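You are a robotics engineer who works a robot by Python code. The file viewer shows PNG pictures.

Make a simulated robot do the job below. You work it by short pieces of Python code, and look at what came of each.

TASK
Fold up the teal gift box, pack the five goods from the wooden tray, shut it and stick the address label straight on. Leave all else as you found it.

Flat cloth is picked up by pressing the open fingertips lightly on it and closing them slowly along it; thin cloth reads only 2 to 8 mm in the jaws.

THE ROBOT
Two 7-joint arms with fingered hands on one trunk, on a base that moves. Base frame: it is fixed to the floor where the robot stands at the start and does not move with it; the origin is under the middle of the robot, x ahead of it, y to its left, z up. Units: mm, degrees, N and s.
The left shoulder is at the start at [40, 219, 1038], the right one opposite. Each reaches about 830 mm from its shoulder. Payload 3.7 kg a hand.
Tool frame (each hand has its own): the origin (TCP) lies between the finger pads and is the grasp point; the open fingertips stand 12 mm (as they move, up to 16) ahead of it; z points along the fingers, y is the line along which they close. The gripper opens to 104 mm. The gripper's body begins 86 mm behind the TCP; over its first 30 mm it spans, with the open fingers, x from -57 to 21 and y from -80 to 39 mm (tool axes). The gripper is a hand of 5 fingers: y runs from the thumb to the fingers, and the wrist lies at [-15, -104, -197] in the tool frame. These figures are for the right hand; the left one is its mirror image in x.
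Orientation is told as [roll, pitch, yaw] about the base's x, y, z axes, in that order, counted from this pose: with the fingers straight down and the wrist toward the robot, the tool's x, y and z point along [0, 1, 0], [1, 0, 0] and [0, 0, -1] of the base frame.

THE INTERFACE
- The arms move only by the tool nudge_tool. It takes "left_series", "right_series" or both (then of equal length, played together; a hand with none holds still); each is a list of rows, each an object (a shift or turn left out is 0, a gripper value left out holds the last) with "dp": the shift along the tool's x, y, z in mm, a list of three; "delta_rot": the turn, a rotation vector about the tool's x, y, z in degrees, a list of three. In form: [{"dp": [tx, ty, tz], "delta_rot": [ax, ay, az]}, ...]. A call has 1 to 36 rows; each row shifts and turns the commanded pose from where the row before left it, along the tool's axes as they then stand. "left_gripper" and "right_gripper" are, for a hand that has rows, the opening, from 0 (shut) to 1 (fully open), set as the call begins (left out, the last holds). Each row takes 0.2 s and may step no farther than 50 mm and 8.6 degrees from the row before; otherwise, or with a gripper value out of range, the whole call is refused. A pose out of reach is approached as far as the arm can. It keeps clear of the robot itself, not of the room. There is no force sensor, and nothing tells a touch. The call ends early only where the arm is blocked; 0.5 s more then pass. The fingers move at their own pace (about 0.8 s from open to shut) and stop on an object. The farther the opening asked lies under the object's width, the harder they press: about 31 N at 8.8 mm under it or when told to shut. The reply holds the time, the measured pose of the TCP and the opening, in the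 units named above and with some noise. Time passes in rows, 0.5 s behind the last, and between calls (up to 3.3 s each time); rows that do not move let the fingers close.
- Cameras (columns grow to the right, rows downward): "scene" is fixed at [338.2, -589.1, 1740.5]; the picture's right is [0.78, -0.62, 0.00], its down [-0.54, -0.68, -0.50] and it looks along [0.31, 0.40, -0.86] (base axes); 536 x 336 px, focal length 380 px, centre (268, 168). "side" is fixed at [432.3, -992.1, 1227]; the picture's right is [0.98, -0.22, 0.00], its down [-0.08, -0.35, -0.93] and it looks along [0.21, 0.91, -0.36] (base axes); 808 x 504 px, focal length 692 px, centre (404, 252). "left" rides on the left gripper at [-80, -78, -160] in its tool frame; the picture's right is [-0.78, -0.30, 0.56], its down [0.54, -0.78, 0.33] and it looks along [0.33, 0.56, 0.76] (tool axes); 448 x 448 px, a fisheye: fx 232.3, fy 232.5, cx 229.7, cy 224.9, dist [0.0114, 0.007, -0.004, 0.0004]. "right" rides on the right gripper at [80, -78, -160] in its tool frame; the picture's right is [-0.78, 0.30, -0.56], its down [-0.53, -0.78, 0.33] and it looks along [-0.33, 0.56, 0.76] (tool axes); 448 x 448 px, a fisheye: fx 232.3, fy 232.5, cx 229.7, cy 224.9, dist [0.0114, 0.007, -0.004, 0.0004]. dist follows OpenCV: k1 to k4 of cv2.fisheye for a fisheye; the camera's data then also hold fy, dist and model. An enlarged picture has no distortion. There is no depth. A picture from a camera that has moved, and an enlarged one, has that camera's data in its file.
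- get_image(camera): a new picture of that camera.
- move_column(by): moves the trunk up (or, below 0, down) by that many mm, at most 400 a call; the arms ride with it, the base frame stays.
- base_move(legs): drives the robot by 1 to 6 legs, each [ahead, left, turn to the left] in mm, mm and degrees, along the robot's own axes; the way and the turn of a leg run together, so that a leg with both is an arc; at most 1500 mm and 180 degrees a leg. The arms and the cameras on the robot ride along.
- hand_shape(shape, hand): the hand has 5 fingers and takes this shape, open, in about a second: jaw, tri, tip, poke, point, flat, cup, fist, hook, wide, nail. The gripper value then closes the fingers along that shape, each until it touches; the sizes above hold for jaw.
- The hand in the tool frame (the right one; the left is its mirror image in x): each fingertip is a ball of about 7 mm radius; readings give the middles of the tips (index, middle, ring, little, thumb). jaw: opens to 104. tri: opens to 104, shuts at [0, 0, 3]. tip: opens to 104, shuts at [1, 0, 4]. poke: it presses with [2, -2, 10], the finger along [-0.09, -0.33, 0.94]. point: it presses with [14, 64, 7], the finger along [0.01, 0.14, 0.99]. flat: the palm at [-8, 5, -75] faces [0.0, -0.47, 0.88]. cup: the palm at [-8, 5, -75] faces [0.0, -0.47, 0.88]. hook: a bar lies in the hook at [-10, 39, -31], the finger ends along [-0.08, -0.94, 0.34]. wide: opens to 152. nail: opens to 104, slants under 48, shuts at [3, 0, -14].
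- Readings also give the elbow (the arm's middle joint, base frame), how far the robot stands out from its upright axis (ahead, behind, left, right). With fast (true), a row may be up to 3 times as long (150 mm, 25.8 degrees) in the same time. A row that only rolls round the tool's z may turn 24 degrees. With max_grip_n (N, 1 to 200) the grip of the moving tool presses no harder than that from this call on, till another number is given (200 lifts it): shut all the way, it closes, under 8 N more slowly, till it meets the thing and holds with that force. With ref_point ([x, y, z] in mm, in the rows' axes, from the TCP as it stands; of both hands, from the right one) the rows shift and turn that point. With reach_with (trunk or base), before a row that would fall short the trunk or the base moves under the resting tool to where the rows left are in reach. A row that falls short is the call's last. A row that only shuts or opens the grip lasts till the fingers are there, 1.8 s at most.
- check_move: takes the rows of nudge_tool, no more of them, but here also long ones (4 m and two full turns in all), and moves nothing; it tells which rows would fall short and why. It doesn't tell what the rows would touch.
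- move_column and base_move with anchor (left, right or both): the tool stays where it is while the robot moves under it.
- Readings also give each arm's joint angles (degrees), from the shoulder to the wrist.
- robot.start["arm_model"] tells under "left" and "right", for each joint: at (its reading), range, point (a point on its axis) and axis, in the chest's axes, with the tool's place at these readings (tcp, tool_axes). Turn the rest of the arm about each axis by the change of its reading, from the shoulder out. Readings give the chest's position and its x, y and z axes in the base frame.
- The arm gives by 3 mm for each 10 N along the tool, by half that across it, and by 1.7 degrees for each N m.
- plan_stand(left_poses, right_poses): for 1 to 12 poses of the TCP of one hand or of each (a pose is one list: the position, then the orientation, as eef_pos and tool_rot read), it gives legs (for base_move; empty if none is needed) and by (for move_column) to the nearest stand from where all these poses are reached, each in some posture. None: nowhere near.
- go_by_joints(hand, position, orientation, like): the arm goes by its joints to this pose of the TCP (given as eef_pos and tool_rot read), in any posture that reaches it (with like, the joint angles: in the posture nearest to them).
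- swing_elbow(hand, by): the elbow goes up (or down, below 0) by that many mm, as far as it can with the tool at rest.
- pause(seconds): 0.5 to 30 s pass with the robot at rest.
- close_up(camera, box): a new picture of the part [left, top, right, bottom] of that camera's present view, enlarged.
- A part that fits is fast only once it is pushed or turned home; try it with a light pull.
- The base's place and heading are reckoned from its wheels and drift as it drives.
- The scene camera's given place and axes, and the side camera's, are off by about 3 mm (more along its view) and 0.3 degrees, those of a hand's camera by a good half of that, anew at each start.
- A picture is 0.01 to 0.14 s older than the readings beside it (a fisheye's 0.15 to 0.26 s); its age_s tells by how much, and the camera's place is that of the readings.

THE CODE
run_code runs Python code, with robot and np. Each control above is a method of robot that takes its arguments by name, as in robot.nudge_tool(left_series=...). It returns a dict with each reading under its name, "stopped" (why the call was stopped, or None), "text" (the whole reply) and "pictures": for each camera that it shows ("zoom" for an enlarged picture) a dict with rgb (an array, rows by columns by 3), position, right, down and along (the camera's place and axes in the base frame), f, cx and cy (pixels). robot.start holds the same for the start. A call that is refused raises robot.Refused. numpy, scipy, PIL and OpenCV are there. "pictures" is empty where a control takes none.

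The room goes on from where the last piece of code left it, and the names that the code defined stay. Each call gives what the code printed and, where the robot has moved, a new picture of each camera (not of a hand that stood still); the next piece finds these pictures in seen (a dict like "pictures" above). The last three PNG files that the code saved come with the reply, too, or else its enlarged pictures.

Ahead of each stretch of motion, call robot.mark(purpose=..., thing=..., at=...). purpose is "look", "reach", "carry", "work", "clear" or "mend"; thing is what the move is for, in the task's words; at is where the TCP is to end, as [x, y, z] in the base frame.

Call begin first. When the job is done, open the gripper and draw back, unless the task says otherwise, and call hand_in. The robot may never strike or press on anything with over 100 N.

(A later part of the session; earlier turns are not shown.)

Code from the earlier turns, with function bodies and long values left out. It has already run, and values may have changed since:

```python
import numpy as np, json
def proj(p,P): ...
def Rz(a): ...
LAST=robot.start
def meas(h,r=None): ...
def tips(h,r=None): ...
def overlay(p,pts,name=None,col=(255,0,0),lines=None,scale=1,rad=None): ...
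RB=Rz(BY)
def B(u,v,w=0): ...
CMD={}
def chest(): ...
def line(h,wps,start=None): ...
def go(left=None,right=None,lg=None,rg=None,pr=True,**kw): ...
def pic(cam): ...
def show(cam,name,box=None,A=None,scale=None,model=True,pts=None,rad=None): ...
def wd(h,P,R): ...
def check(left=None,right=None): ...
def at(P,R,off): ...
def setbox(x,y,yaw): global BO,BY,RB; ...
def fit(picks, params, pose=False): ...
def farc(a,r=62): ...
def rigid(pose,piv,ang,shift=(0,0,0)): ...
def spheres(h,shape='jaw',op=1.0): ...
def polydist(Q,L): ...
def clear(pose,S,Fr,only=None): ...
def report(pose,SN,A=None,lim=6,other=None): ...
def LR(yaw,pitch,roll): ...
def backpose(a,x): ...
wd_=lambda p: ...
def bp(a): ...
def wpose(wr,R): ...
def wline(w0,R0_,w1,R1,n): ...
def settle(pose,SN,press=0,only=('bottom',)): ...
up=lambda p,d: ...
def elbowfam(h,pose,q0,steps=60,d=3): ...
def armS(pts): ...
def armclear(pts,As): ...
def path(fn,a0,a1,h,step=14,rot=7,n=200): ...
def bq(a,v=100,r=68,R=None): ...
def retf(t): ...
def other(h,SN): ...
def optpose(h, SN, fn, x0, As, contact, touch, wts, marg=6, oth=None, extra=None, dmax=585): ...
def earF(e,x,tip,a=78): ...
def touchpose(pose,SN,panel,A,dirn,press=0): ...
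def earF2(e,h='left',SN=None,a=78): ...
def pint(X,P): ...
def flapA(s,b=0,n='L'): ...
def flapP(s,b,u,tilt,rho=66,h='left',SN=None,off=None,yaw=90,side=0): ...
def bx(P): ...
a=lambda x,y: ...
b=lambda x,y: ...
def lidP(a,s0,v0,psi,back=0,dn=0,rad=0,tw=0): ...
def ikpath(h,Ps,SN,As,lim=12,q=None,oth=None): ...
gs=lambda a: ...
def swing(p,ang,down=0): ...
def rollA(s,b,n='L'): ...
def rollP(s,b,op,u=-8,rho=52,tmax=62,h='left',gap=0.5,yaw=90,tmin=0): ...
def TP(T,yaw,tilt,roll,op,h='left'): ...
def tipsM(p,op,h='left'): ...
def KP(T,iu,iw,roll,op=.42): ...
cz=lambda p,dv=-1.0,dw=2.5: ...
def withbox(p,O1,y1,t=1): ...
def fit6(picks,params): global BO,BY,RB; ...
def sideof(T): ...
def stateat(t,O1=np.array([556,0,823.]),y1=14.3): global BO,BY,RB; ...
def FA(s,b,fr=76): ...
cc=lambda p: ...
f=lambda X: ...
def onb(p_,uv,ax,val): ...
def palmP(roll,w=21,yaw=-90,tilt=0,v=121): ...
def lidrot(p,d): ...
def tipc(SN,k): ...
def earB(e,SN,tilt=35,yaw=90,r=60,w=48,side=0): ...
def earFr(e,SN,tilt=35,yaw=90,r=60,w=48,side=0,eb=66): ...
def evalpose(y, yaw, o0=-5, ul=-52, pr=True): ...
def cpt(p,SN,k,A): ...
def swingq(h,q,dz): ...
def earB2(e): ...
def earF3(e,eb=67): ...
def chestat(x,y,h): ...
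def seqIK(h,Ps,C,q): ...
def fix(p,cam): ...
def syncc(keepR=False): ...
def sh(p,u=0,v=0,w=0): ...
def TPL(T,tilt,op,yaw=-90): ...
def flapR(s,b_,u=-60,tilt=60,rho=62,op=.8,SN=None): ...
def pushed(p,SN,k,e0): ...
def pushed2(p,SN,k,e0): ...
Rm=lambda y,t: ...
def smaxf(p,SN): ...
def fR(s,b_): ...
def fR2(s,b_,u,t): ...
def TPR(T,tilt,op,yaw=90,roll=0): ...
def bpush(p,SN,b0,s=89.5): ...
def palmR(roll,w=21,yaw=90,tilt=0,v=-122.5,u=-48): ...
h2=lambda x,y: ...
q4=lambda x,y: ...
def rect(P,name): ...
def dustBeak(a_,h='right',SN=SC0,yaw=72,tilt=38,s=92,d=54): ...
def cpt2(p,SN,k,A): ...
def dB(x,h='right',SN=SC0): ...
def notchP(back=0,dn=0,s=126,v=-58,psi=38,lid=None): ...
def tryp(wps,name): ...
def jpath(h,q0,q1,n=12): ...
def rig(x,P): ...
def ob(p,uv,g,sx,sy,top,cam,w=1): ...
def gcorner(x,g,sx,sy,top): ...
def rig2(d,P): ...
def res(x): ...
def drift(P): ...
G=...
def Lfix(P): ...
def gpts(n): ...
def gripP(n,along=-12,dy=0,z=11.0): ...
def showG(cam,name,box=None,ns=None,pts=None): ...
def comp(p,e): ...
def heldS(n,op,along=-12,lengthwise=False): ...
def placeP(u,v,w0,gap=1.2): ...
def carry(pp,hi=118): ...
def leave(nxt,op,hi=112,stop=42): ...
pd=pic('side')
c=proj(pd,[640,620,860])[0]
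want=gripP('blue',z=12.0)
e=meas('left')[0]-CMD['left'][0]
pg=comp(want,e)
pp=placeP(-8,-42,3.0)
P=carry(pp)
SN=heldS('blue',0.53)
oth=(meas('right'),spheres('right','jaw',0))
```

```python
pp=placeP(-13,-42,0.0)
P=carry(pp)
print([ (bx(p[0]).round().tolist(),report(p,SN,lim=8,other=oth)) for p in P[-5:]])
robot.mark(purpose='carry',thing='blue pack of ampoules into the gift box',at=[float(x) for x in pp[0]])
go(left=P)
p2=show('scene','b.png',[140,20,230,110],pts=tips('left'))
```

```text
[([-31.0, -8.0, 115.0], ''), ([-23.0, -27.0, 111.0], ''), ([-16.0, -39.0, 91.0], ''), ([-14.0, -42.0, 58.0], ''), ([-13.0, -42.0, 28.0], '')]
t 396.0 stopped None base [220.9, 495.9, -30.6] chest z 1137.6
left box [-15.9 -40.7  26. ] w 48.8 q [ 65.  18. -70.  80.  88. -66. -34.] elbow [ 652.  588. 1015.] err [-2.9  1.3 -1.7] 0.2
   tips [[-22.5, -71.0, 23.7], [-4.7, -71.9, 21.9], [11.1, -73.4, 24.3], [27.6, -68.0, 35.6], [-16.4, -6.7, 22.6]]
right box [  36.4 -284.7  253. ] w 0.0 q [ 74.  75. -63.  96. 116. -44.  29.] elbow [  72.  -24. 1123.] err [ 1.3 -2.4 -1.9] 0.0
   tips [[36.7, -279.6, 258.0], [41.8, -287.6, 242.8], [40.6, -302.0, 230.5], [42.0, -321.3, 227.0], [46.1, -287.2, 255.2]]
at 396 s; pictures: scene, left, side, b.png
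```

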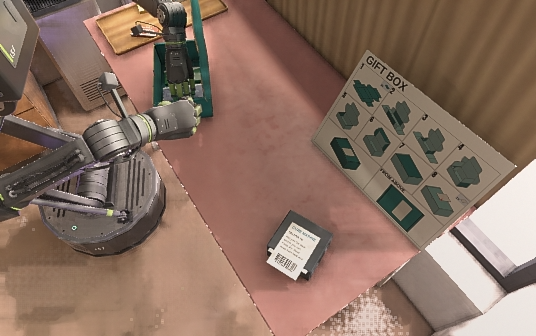

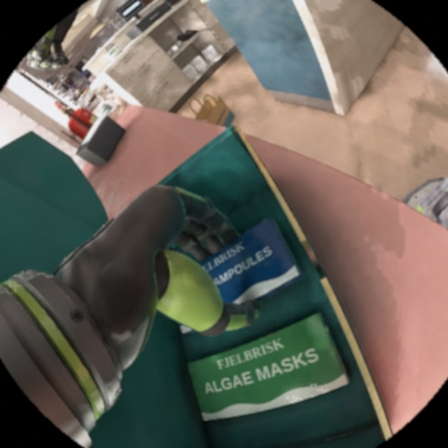

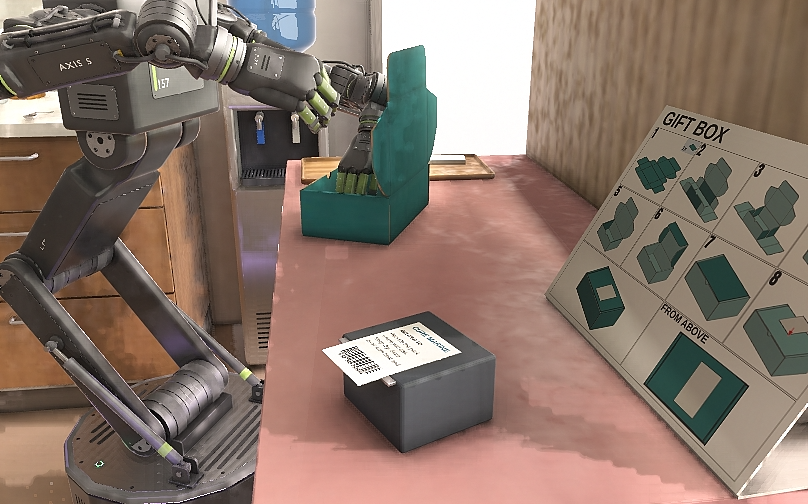

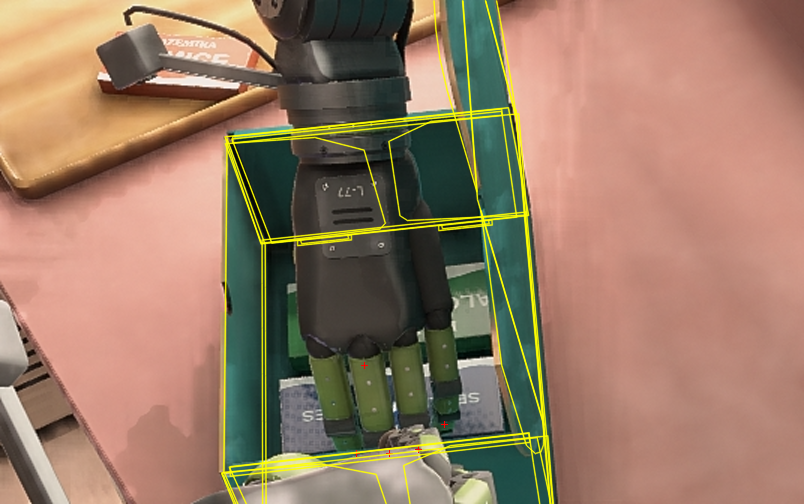

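```python
pg=gripP('white',along=5,dy=0,z=12)
T=lambda pose,op:(lambda S,N:(pose[0]+S[np.char.endswith(N,'tip'),:3]@pose[1].T))(*spheres('left','jaw',op))
print(T(pg,0.62),T(pg,0.66))
ps=pic('scene');print(proj(ps,[890,639,837]))
p1=showG('scene','a.png',[150,0,240,56],ns=['white','orange','yellow'],pts=T(pg,0.64))
pd=pic('side');c=proj(pd,[890,639,837])[0];print(c)
p3=showG('side','c.png',[c[0]-70,c[1]-44,c[0]+70,c[1]+44],ns=['white','orange','yellow'],pts=T(pg,0.64))
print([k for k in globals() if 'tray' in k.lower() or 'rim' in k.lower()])
```

```text
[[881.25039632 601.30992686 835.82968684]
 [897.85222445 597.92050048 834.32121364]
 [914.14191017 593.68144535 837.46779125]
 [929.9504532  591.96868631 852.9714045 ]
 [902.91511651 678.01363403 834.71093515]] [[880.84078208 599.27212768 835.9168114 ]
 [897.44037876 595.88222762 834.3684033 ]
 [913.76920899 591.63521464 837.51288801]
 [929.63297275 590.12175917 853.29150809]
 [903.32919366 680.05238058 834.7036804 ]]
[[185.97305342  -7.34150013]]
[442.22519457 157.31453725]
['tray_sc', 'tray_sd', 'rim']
at 396 s; pictures: a.png, c.png
```

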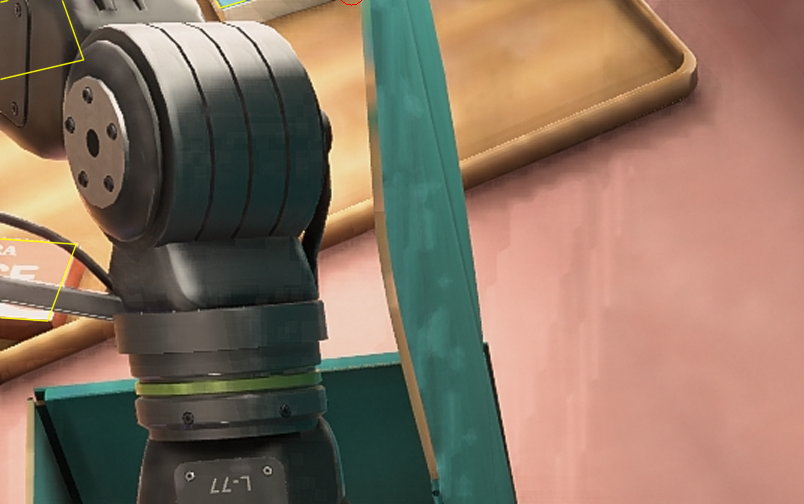

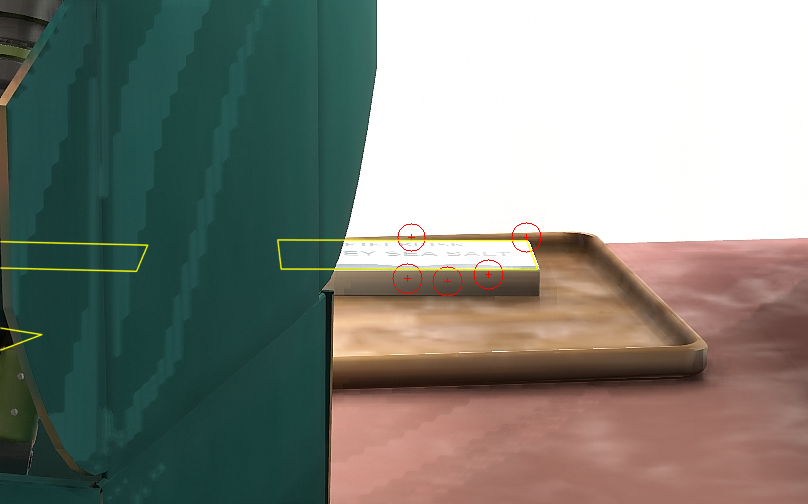

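```python
def lower(w0,u=None,hgt=13.6):
    m=bx(meas('left')[0]);c=CMD['left']
    d=RB@np.array([0 if u is None else u-m[0],0,w0+hgt-m[2]])
    return go(left=line('left',[(c[0]+d,c[1],8)]))
print(RB.round(2))
lower(0,-14.5,13.7)
want=gripP('white',along=5,dy=-4,z=12)
nx=comp(want,np.array([-2,1,-1.]))
P=leave(nx,0.66);P+=[P[-1]]
print([ (bx(p[0]).round().tolist(),report(p,spheres('left','jaw',.66),lim=8,other=oth)) for p in P])
print(check(left=P+[nx]))
```

```text
[[ 0.87  0.48  0.  ]
 [-0.48  0.87  0.  ]
 [ 0.    0.    1.  ]]
t 396.7 stopped None base [220.9, 495.9, -30.6] chest z 1137.6
left box [-13.2 -42.   14.6] w 48.8 q [ 64.  17. -70.  79.  87. -66. -36.] elbow [ 648.  588. 1014.] err [-1.7  0.  -0.8] 0.2
   tips [[-19.0, -73.9, 12.0], [-1.9, -73.1, 10.5], [14.9, -73.2, 13.7], [30.3, -69.2, 24.2], [-13.7, -7.9, 11.2]]
right box [  36.4 -284.7  252.9] w 0.0 q [ 74.  75. -63.  96. 116. -44.  29.] elbow [  74.  -26. 1122.] err [ 1.3 -2.4 -2. ] 0.0
   tips [[36.7, -279.6, 257.9], [41.8, -287.6, 242.7], [40.6, -302.0, 230.4], [42.0, -321.3, 226.9], [46.1, -287.2, 255.1]]
[([-11.0, -42.0, 15.0], 'itip/bottom:6 mtip/bottom:4 rtip/bottom:7 ttip/bottom:4 mtip/table:7 ttip/table:7'), ([-11.0, -42.0, 25.0], ''), ([-13.0, -42.0, 61.0], ''), ([-17.0, -32.0, 96.0], ''), ([-24.0, -9.0, 107.0], ''), ([-26.0, 21.0, 109.0], ''), ([-26.0, 57.0, 111.0], ''), ([-23.0, 96.0, 112.0], ''), ([-21.0, 135.0, 112.0], ''), ([-20.0, 171.0, 112.0], ''), ([-20.0, 206.0, 111.0], ''), ([-22.0, 243.0, 110.0], ''), ([-23.0, 279.0, 107.0], ''), ([-22.0, 314.0, 104.0], ''), ([-19.0, 348.0, 101.0], ''), ([-13.0, 379.0, 97.0], ''), ([-2.0, 409.0, 89.0], ''), ([13.0, 437.0, 75.0], ''), ([31.0, 465.0, 58.0], ''), ([31.0, 465.0, 58.0], '')]
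check 21 rows: ok
True
at 397 s; pictures: scene, left, side
```

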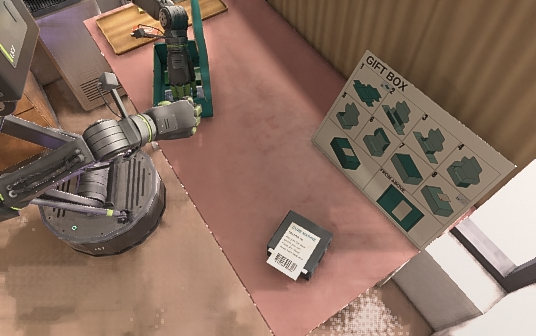

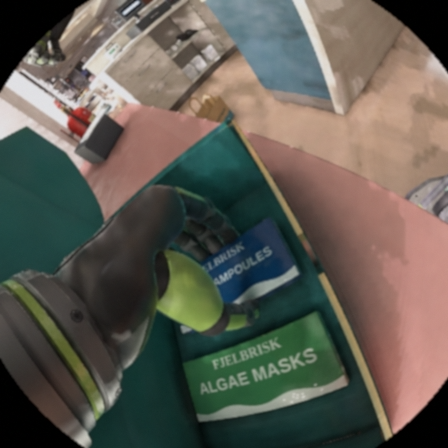

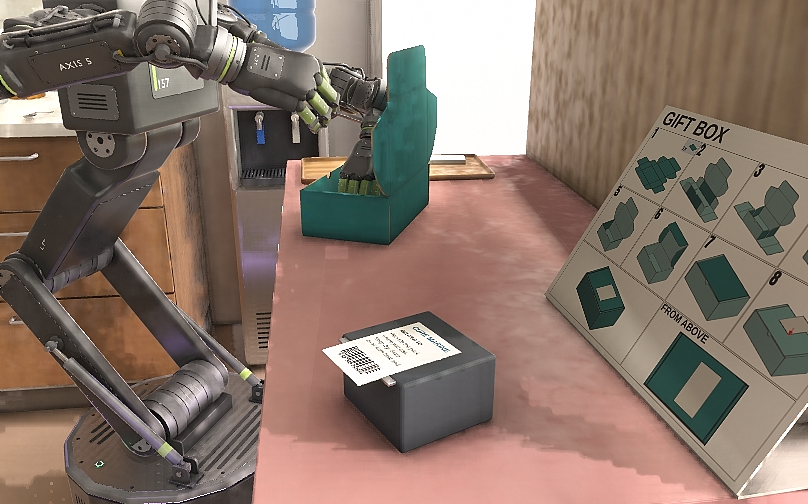

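```python
robot.mark(purpose='reach',thing='white pack of sea salt from the wooden tray',at=[float(x) for x in want[0]])
go(left=P,lg=0.66)
print(meas('left')[0]-want[0],tips('left'))
p1=showG('left','a.png',[130,190,370,430],ns=['white','orange','yellow'],pts=np.vstack([tips('left'),T(want,.66)]))
p2=show('scene','b.png',[140,20,230,110])
```

```text
t 402.5 stopped None base [220.9, 495.9, -30.6] chest z 1138.7
left box [ 32.8 465.   59.1] w 69.5 q [ 67.  55. -52.  43. 106. -93. -85.] elbow [ 656.  788. 1071.] err [2.  0.1 1.1] 0.1
   tips [[39.4, 424.1, 56.5], [55.6, 429.0, 55.5], [71.7, 433.4, 58.3], [86.1, 437.2, 69.6], [20.5, 506.0, 55.9]]
right box [  35.8 -284.1  255. ] w 0.0 q [ 74.  75. -63.  96. 117. -44.  28.] elbow [  73.  -22. 1119.] err [ 0.7 -1.7  0.1] 0.1
   tips [[36.1, -278.9, 260.0], [41.2, -286.9, 244.8], [40.0, -301.3, 232.5], [41.5, -320.6, 229.0], [45.5, -286.4, 257.2]]
[ 3.81195694 -1.88831323 44.1       ] [[884.03846027 593.84660384 879.46067663]
 [900.6332729  590.27601391 878.50512373]
 [916.81891097 586.2554724  881.2818784 ]
 [931.28273657 582.66172385 892.55941006]
 [907.23710878 674.6614994  878.86455397]]
at 402 s; pictures: scene, left, side, a.png, b.png
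```

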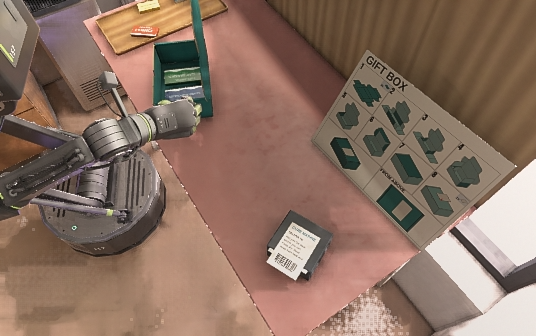

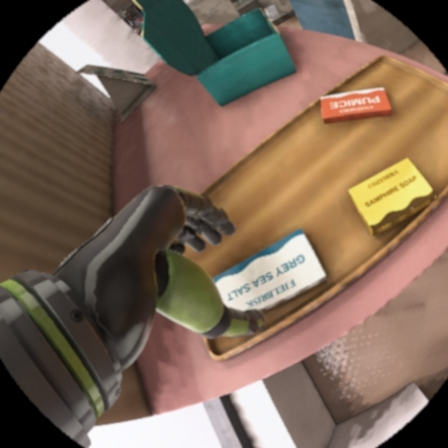

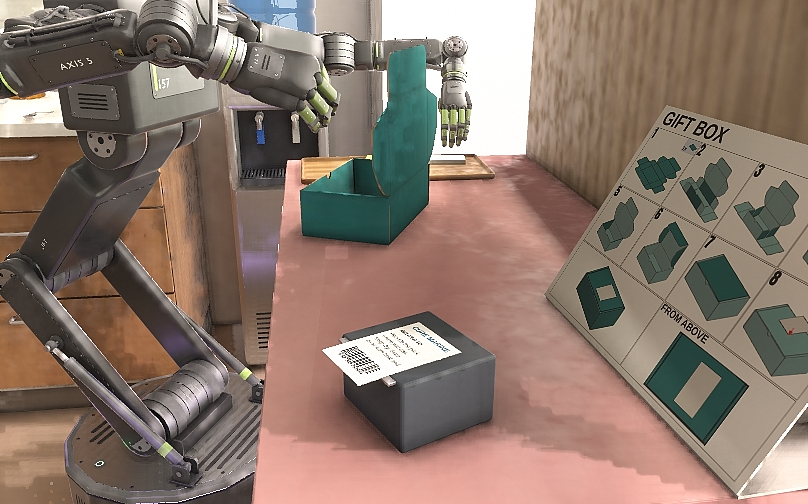

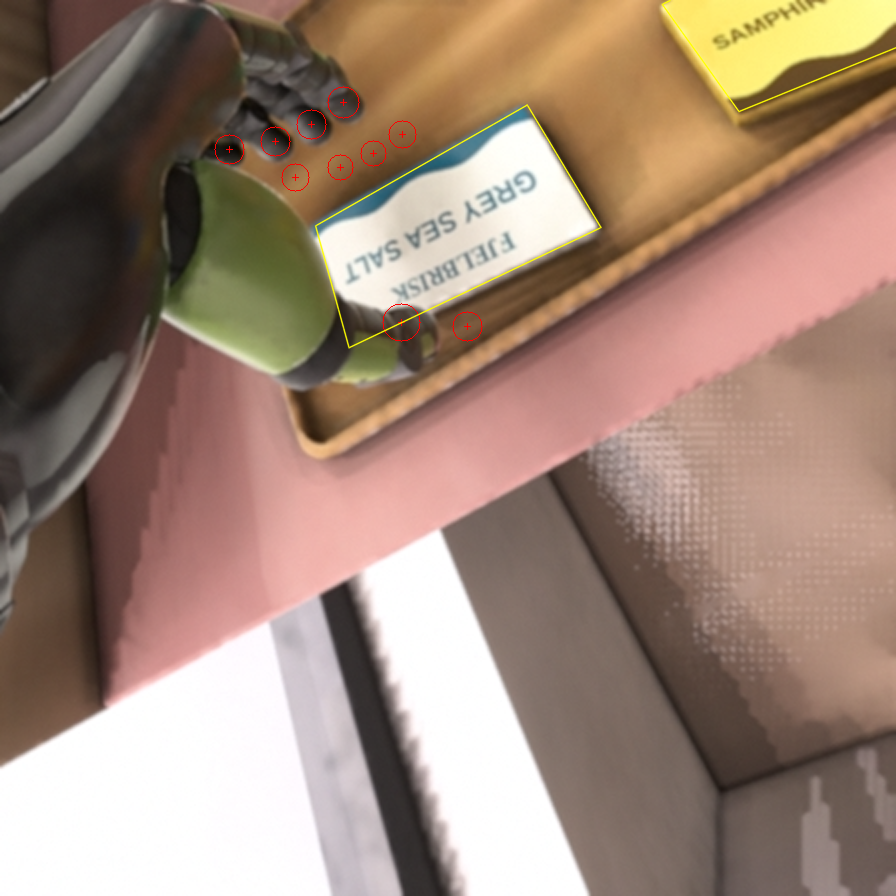

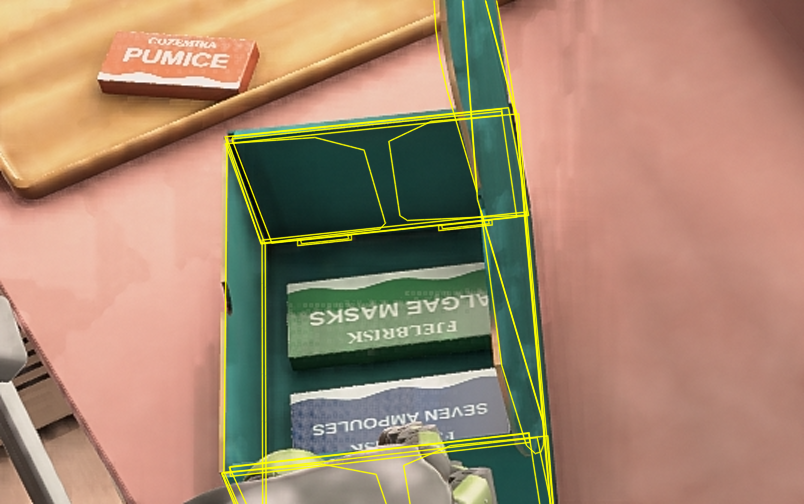

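```python
p1=showG('left','a.png',[210,280,310,380],ns=['white'],pts=np.vstack([tips('left'),T(want,.66)]))
def ing(n,P): g=G[n];return Rz(-g['th'])@(np.array(P)-[*g['c'],0])
print([ing('white',t).round(1) for t in T(want,.66)])
print(ing('white',tips('left')[4]),ing('white',meas('left')[0]))
g=G['white']
L=[np.array([[*g['c'],833]+Rz(g['th'])@[s,g['W']/2+d,0] for s in(-40,50)]) for d in(10,15,20,25,30)]
overlay(p1,None,'b.png',lines=L,scale=2)
```

```text
[array([ -1.2, -45.4, 835.9]), array([ 15.8, -45.4, 834.4]), array([ 32.6, -46.3, 837.5]), array([ 48.5, -44.7, 853.3]), array([  4.9,  38.3, 834.7])]
[  9.7757218   37.74597462 878.86455397] [  9.11043398  -5.09593572 882.1       ]
at 402 s; pictures: a.png, b.png
```

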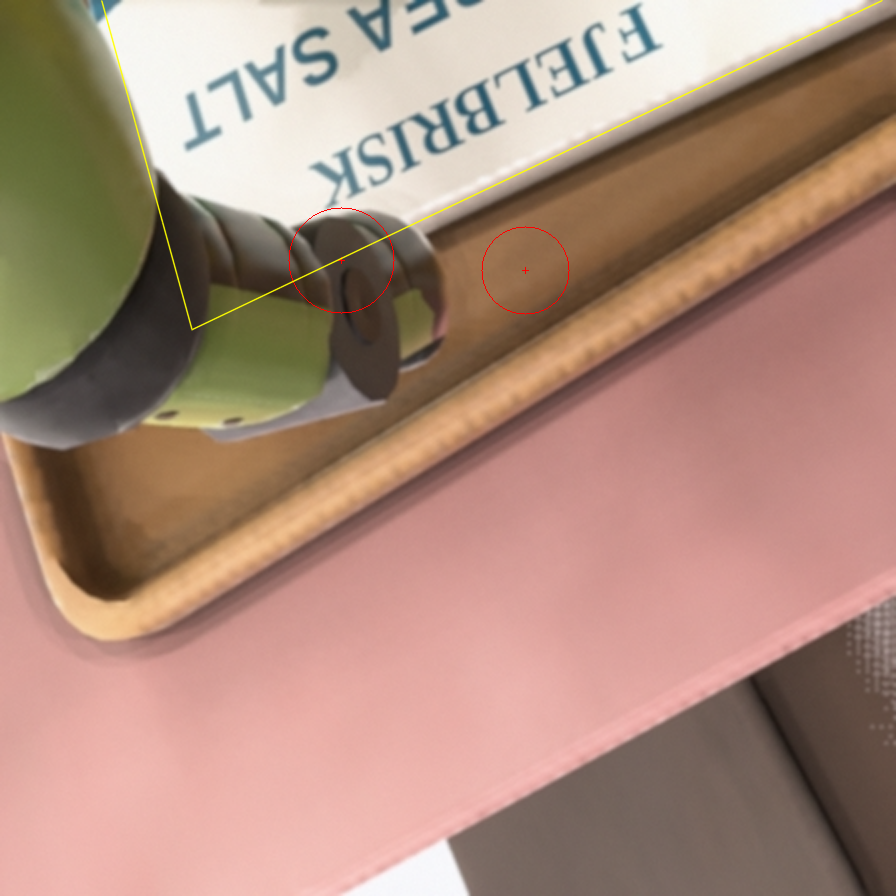

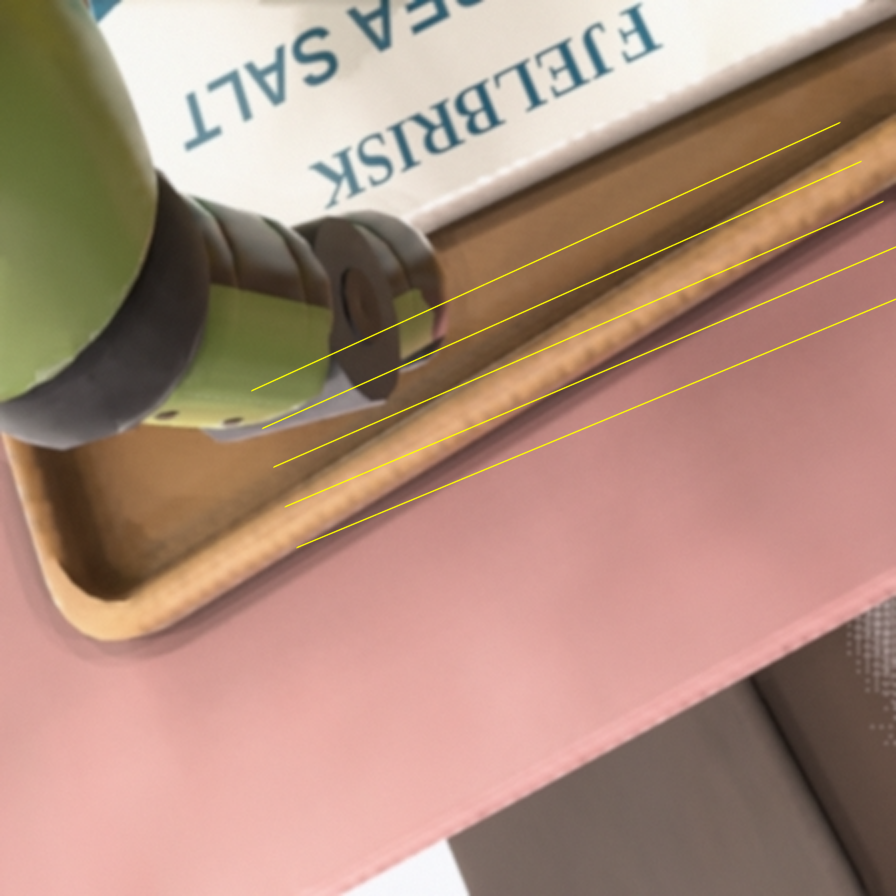

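```python
want=gripP('white',along=7,dy=-6,z=12.6)
e=meas('left')[0]-CMD['left'][0];print(e)
pg=comp(want,e)
go(left=line('left',[(pg[0],pg[1],14)]))
print(meas('left')[0]-want[0],[ing('white',t).round(1) for t in tips('left')])
if not LAST['stopped'] and abs(meas('left')[0][2]-want[0][2])<2:
    go(left=[pg],lg=0,max_grip_n=12)
    print(meas('left')[0]-want[0],LAST['left_width'],[ing('white',t).round(1) for t in tips('left')])
p1=showG('left','a.png',[130,190,370,430],ns=['white','orange','yellow'],pts=tips('left'))
```

```text
[ 1.81195694 -0.88831323  1.1       ]
t 403.8 stopped None base [220.9, 495.9, -30.6] chest z 1138.7
left box [ 29.5 462.2  16.3] w 69.1 q [ 62.  53. -51.  41. 106. -89. -88.] elbow [ 649.  784. 1055.] err [ 0.5 -1.2  1.8] 0.1
   tips [[36.1, 421.3, 13.7], [52.4, 426.2, 12.7], [68.5, 430.5, 15.5], [82.9, 434.4, 26.8], [17.4, 502.9, 12.9]]
right box [  35.8 -284.4  255. ] w 0.0 q [ 74.  75. -63.  96. 117. -44.  28.] elbow [  73.  -23. 1123.] err [ 0.7 -2.1  0.1] 0.0
   tips [[36.1, -279.3, 260.0], [41.2, -287.2, 244.8], [39.9, -301.7, 232.5], [41.4, -321.0, 229.0], [45.5, -286.8, 257.2]]
[-1.95231797 -0.43182347  0.7       ] [array([ -0.9, -47.8, 836.7]), array([ 16.1, -48. , 835.7]), array([ 32.7, -48.7, 838.5]), array([ 47.6, -49.4, 849.8]), array([  5.9,  35.7, 835.9])]
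t 405.3 stopped None base [220.9, 495.9, -30.6] chest z 1138.7
left box [ 28.9 462.1  15.4] w 49.1 q [ 62.  53. -51.  41. 106. -89. -88.] elbow [ 649.  784. 1055.] err [-0.2 -1.3  0.9] 0.3
   tips [[31.7, 432.2, 12.8], [47.7, 436.9, 11.0], [65.4, 441.9, 14.8], [83.4, 434.9, 25.8], [17.4, 495.5, 12.0]]
right box [  35.9 -284.1  255. ] w 0.0 q [ 74.  75. -63.  96. 117. -44.  28.] elbow [  75.  -22. 1121.] err [ 0.8 -1.8  0.1] 0.0
   tips [[36.2, -279.0, 260.0], [41.3, -286.9, 244.8], [40.1, -301.4, 232.5], [41.5, -320.6, 229.0], [45.6, -286.5, 257.2]]
[-2.55231797 -0.13182347 -0.2       ] 49.1 [array([ -1.8, -36. , 835.8]), array([ 14.8, -36.4, 834. ]), array([ 33.2, -36.9, 837.8]), array([ 48.3, -49. , 848.8]), array([  3.7,  28.6, 835. ])]
at 405 s; pictures: scene, left, side, a.png
```

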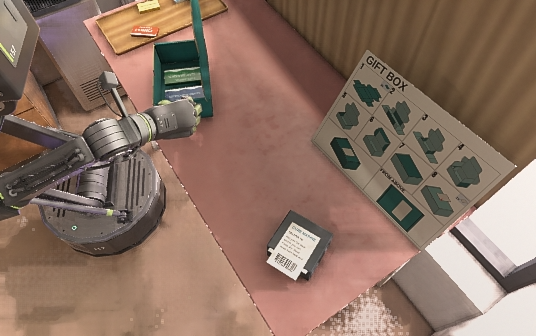

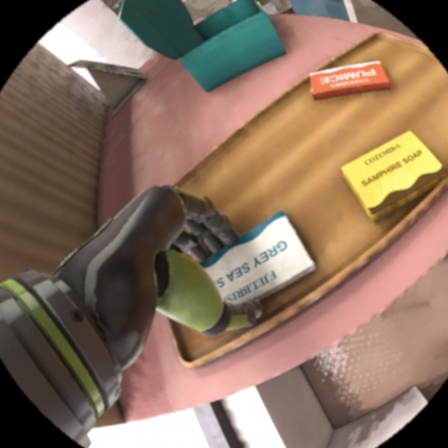

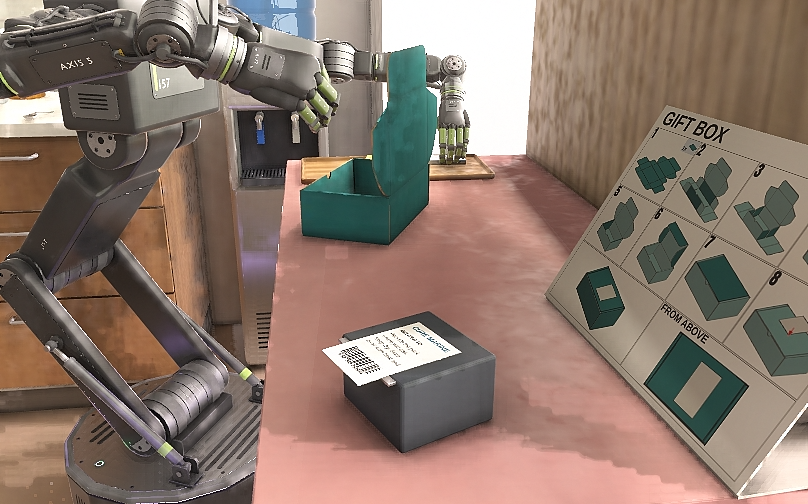

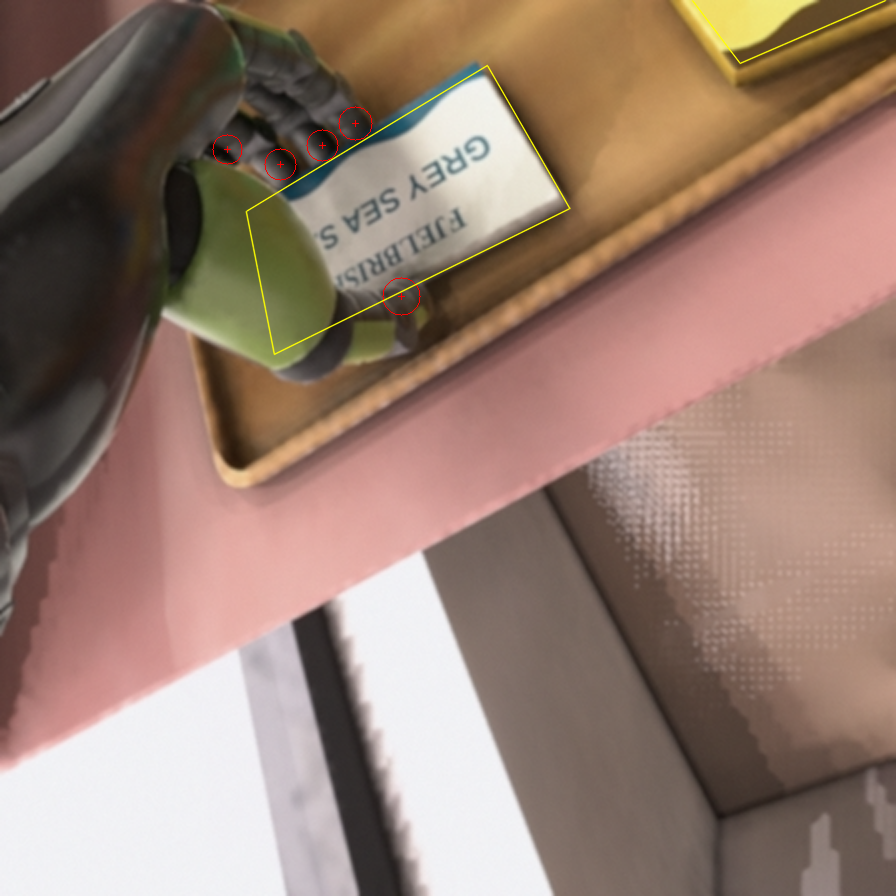

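```python
pp=placeP(-3,44,11.0,1.6)
P=carry(pp)+[(pp[0]+[0,0,5],pp[1]),pp]
SN=heldS('white',0.53,along=4.5)
rep=[(bx(p[0]).round().tolist(),report(p,SN,lim=8,other=oth)) for p in P];print(rep)
ok=check(left=P)
bad=[r for r in rep if any(int(s.split(':')[1])<3 for s in r[1].split())]
print(bad)
if ok and not bad:
    robot.mark(purpose='carry',thing='white pack of sea salt into the gift box',at=[float(x) for x in pp[0]])
    go(left=P)
    p2=show('scene','b.png',[140,20,230,110],pts=tips('left'))
```

```text
[([29.0, 463.0, 24.0], ''), ([29.0, 463.0, 58.0], ''), ([25.0, 456.0, 77.0], ''), ([12.0, 430.0, 91.0], ''), ([-4.0, 395.0, 102.0], ''), ([-16.0, 361.0, 109.0], ''), ([-22.0, 332.0, 112.0], ''), ([-26.0, 301.0, 115.0], ''), ([-28.0, 269.0, 118.0], ''), ([-28.0, 237.0, 120.0], ''), ([-27.0, 204.0, 121.0], ''), ([-26.0, 171.0, 122.0], ''), ([-23.0, 139.0, 122.0], ''), ([-20.0, 103.0, 120.0], ''), ([-15.0, 70.0, 115.0], ''), ([-9.0, 52.0, 105.0], ''), ([-4.0, 44.0, 71.0], ''), ([-3.0, 44.0, 39.0], 'wrist/dustL:5'), ([-3.0, 44.0, 30.0], 'wrist/dustL:2'), ([-3.0, 44.0, 25.0], 'wrist/dustL:2')]
check 20 rows: ok
[([-3.0, 44.0, 30.0], 'wrist/dustL:2'), ([-3.0, 44.0, 25.0], 'wrist/dustL:2')]
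at 405 s; pictures: scene, side
```

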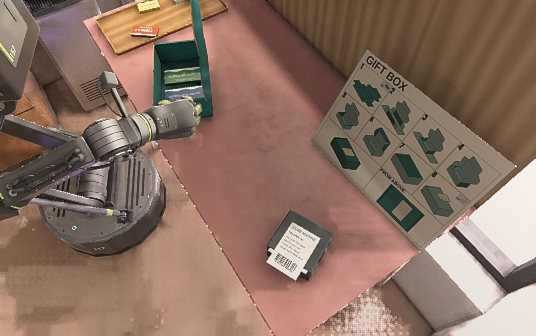

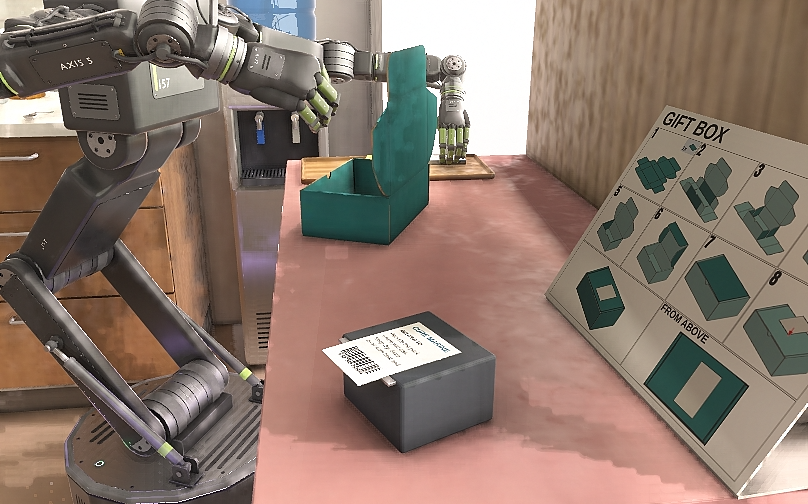

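```python
pp=placeP(-5,44,11.0,1.6)
P=carry(pp)+[(pp[0]+[0,0,5],pp[1]),pp]
robot.mark(purpose='carry',thing='white pack of sea salt into the gift box',at=[float(x) for x in pp[0]])
go(left=P)
p2=show('scene','b.png',[140,20,230,110],pts=tips('left'))
pg=gripP('orange',along=-22,dy=0,z=12)
p1=showG('scene','a.png',[100,0,190,56],ns=['orange','yellow'],pts=T(pg,0.58))
```

```text
t 409.6 stopped None base [220.9, 495.9, -30.6] chest z 1138.4
left box [-6.5 43.1 23.8] w 48.3 q [ 63.  29. -66.  84.  92. -70. -42.] elbow [ 662.  651. 1014.] err [-1.5 -0.9 -1.3] 0.4
   tips [[-13.1, 13.8, 21.1], [3.5, 13.3, 19.3], [21.9, 12.6, 23.2], [36.8, 1.5, 35.5], [-5.9, 78.2, 19.1]]
right box [  35.7 -283.1  254.2] w 0.0 q [ 74.  75. -63.  96. 117. -44.  29.] elbow [  75.  -21. 1119.] err [ 0.6 -0.8 -0.7] 0.0
   tips [[36.0, -277.9, 259.2], [41.1, -285.9, 244.0], [39.9, -300.3, 231.7], [41.3, -319.6, 228.2], [45.4, -285.5, 256.4]]
at 410 s; pictures: scene, left, side, b.png, a.png
```

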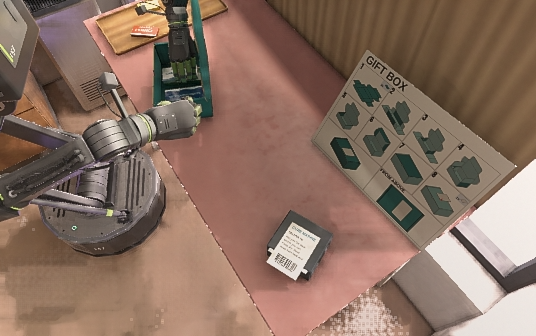

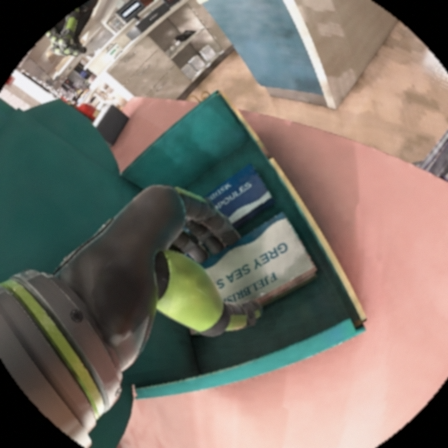

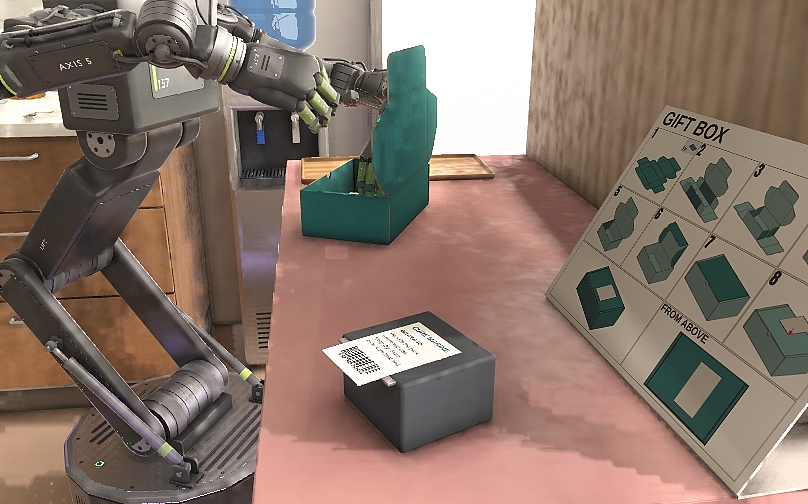

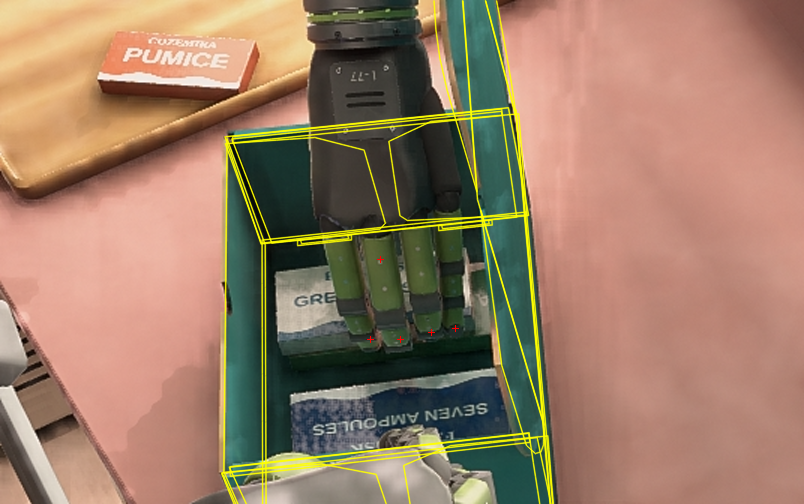

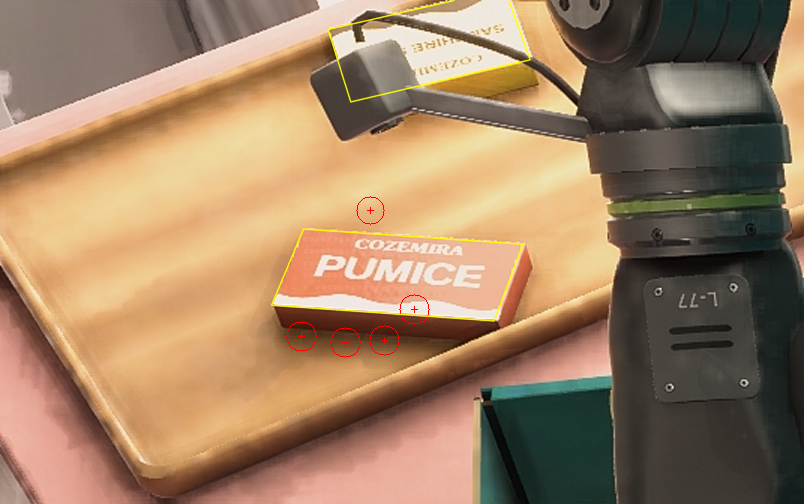

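```python
want=gripP('orange',along=-22,dy=4.5,z=12.3)
nx=comp(want,np.array([1,0.5,0.]))
P=leave(nx,0.62);P+=[P[-1]]
rep=[ (bx(p[0]).round().tolist(),report(p,spheres('left','jaw',.62),lim=8,other=oth)) for p in P+[nx]];print(rep)
ok=check(left=P+[nx])
if ok:
    robot.mark(purpose='reach',thing='orange pumice pack from the wooden tray',at=[float(x) for x in want[0]])
    go(left=P,lg=0.62)
    print(meas('left')[0]-want[0],[ing('orange',t).round(1) for t in tips('left')])
    p1=showG('left','a.png',[130,150,370,390],ns=['orange','yellow'],pts=np.vstack([tips('left'),T(want,.62)]))
    p2=show('scene','b.png',[140,20,230,110])
```

```text
[([-5.0, 44.0, 25.0], 'wrist/dustL:4'), ([-5.0, 44.0, 35.0], 'wrist/dustL:5'), ([-7.0, 44.0, 70.0], ''), ([-13.0, 61.0, 104.0], ''), ([-24.0, 87.0, 109.0], ''), ([-40.0, 121.0, 111.0], ''), ([-58.0, 155.0, 112.0], ''), ([-77.0, 186.0, 111.0], ''), ([-98.0, 216.0, 107.0], ''), ([-118.0, 244.0, 100.0], ''), ([-135.0, 266.0, 88.0], ''), ([-150.0, 284.0, 57.0], ''), ([-150.0, 284.0, 57.0], ''), ([-150.0, 284.0, 15.0], 'mtip/table:7 ttip/table:7')]
check 14 rows: ok
t 413.2 stopped None base [220.9, 495.9, -30.6] chest z 1138.2
left box [-147.7  287.1   55.1] w 65.2 q [ 49.  74. -54. 109. 116. -80. -73.] elbow [ 594.  880. 1078.] err [ 2.   2.8 -2.2] 0.3
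   tips [[-163.1, 250.5, 52.7], [-146.6, 246.7, 51.3], [-130.5, 241.6, 54.6], [-116.4, 237.2, 65.2], [-137.9, 326.2, 51.1]]
right box [  36.2 -282.3  253.8] w 0.0 q [ 74.  75. -63.  95. 117. -44.  28.] elbow [  76.  -20. 1121.] err [ 1.1  0.1 -1.1] 0.0
   tips [[36.5, -277.1, 258.8], [41.6, -285.1, 243.6], [40.3, -299.5, 231.3], [41.8, -318.8, 227.8], [45.9, -284.7, 256.0]]
[ 2.14379582  0.99524101 39.8       ] [array([-27. , -32.6, 875.7]), array([-10. , -32.2, 874.3]), array([  6.8, -33.1, 877.6]), array([ 21.5, -33.9, 888.2]), array([-21.3,  47. , 874.1])]
at 413 s; pictures: scene, left, side, a.png, b.png
```

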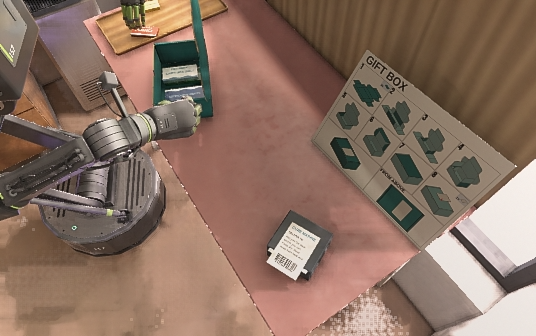

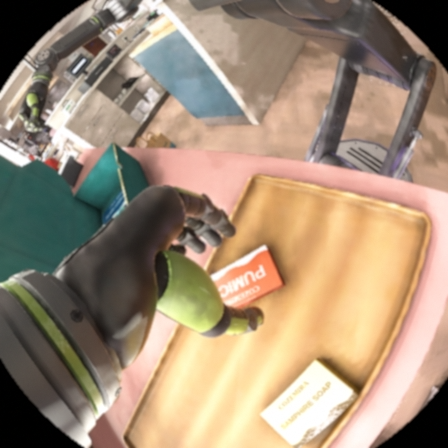

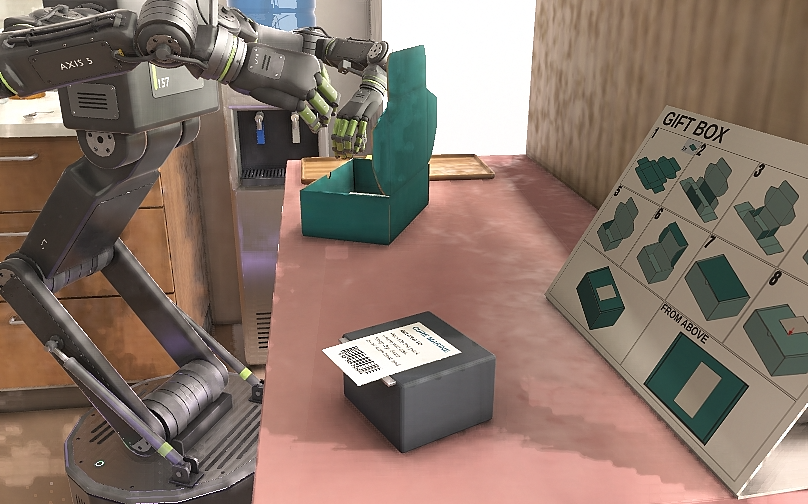

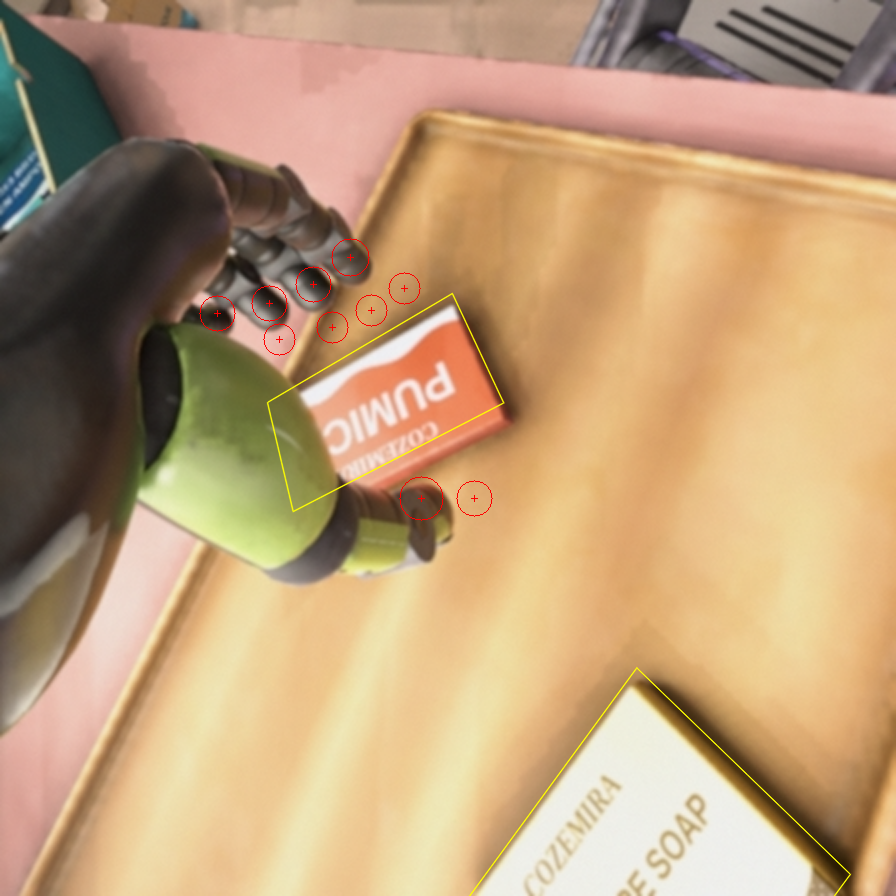

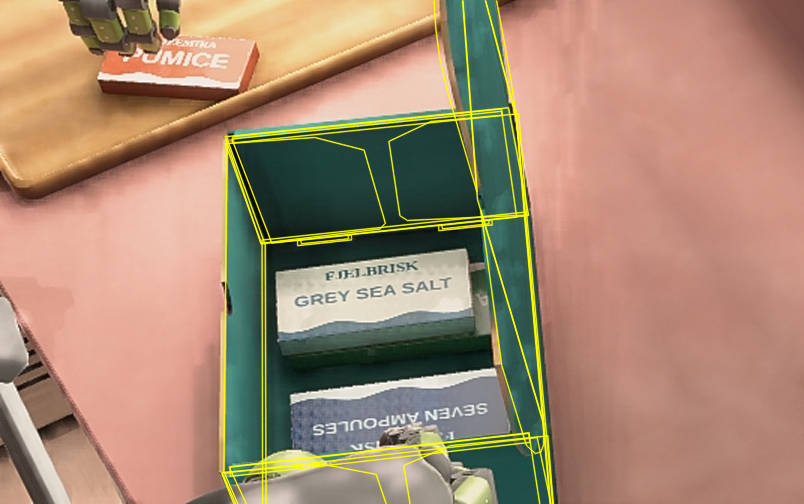

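```python
e=meas('left')[0]-CMD['left'][0];print(e)
pg=comp(want,e*[.7,.7,.6])
go(left=line('left',[(pg[0],pg[1],14)]))
print(meas('left')[0]-want[0],[ing('orange',t).round(1) for t in tips('left')])
if not LAST['stopped'] and abs(meas('left')[0][2]-want[0][2])<2.2:
    go(left=[pg],lg=0,max_grip_n=12)
    print(meas('left')[0]-want[0],LAST['left_width'],[ing('orange',t).round(1) for t in tips('left')])
p1=showG('scene','a.png',[100,0,190,56],ns=['orange','yellow'],pts=tips('left'))
```

```text
[ 3.14379582  1.49524101 -2.2       ]
t 414.3 stopped None base [220.9, 495.9, -30.6] chest z 1138.2
left box [-149.8  284.2   15.2] w 65.2 q [ 44.  72. -56. 108. 112. -76. -76.] elbow [ 593.  878. 1068.] err [ 0.7  1.  -1.4] 0.3
   tips [[-165.2, 247.7, 12.8], [-148.7, 243.8, 11.3], [-132.7, 238.7, 14.5], [-118.6, 234.3, 25.0], [-139.9, 323.3, 11.3]]
right box [  35.8 -282.   254.1] w 0.0 q [ 74.  75. -63.  96. 117. -44.  28.] elbow [  76.  -20. 1121.] err [ 0.7  0.3 -0.8] 0.1
   tips [[36.1, -276.9, 259.1], [41.2, -284.8, 243.9], [40.0, -299.2, 231.6], [41.5, -318.5, 228.1], [45.5, -284.4, 256.3]]
[-1.05620418 -0.50475899 -0.1       ] [array([-28.4, -35.8, 835.8]), array([-11.4, -35.5, 834.3]), array([  5.4, -36.5, 837.5]), array([ 20.2, -37.3, 848. ]), array([-22.5,  43.7, 834.3])]
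t 416.0 stopped None base [220.9, 495.9, -30.6] chest z 1138.2
left box [-149.6  284.5   15.6] w 39.6 q [ 44.  72. -56. 108. 112. -76. -76.] elbow [ 593.  878. 1068.] err [ 1.   1.3 -1. ] 0.4
   tips [[-161.7, 261.8, 12.1], [-146.0, 256.6, 11.4], [-129.5, 253.2, 14.3], [-118.2, 231.8, 25.9], [-143.3, 313.9, 12.3]]
right box [  36.  -282.1  253.9] w 0.0 q [ 74.  75. -63.  95. 117. -44.  28.] elbow [  76.  -20. 1121.] err [ 0.9  0.2 -1. ] 0.0
   tips [[36.3, -277.0, 258.9], [41.4, -284.9, 243.7], [40.1, -299.4, 231.4], [41.6, -318.7, 227.9], [45.7, -284.5, 256.1]]
[-0.75620418 -0.40475899  0.3       ] 39.6 [array([-28.4, -21.3, 835.1]), array([-11.9, -22.4, 834.4]), array([  4.9, -21.7, 837.3]), array([ 21.1, -39.6, 848.9]), array([-23.5,  33.7, 835.3])]
at 416 s; pictures: scene, left, side, a.png
```

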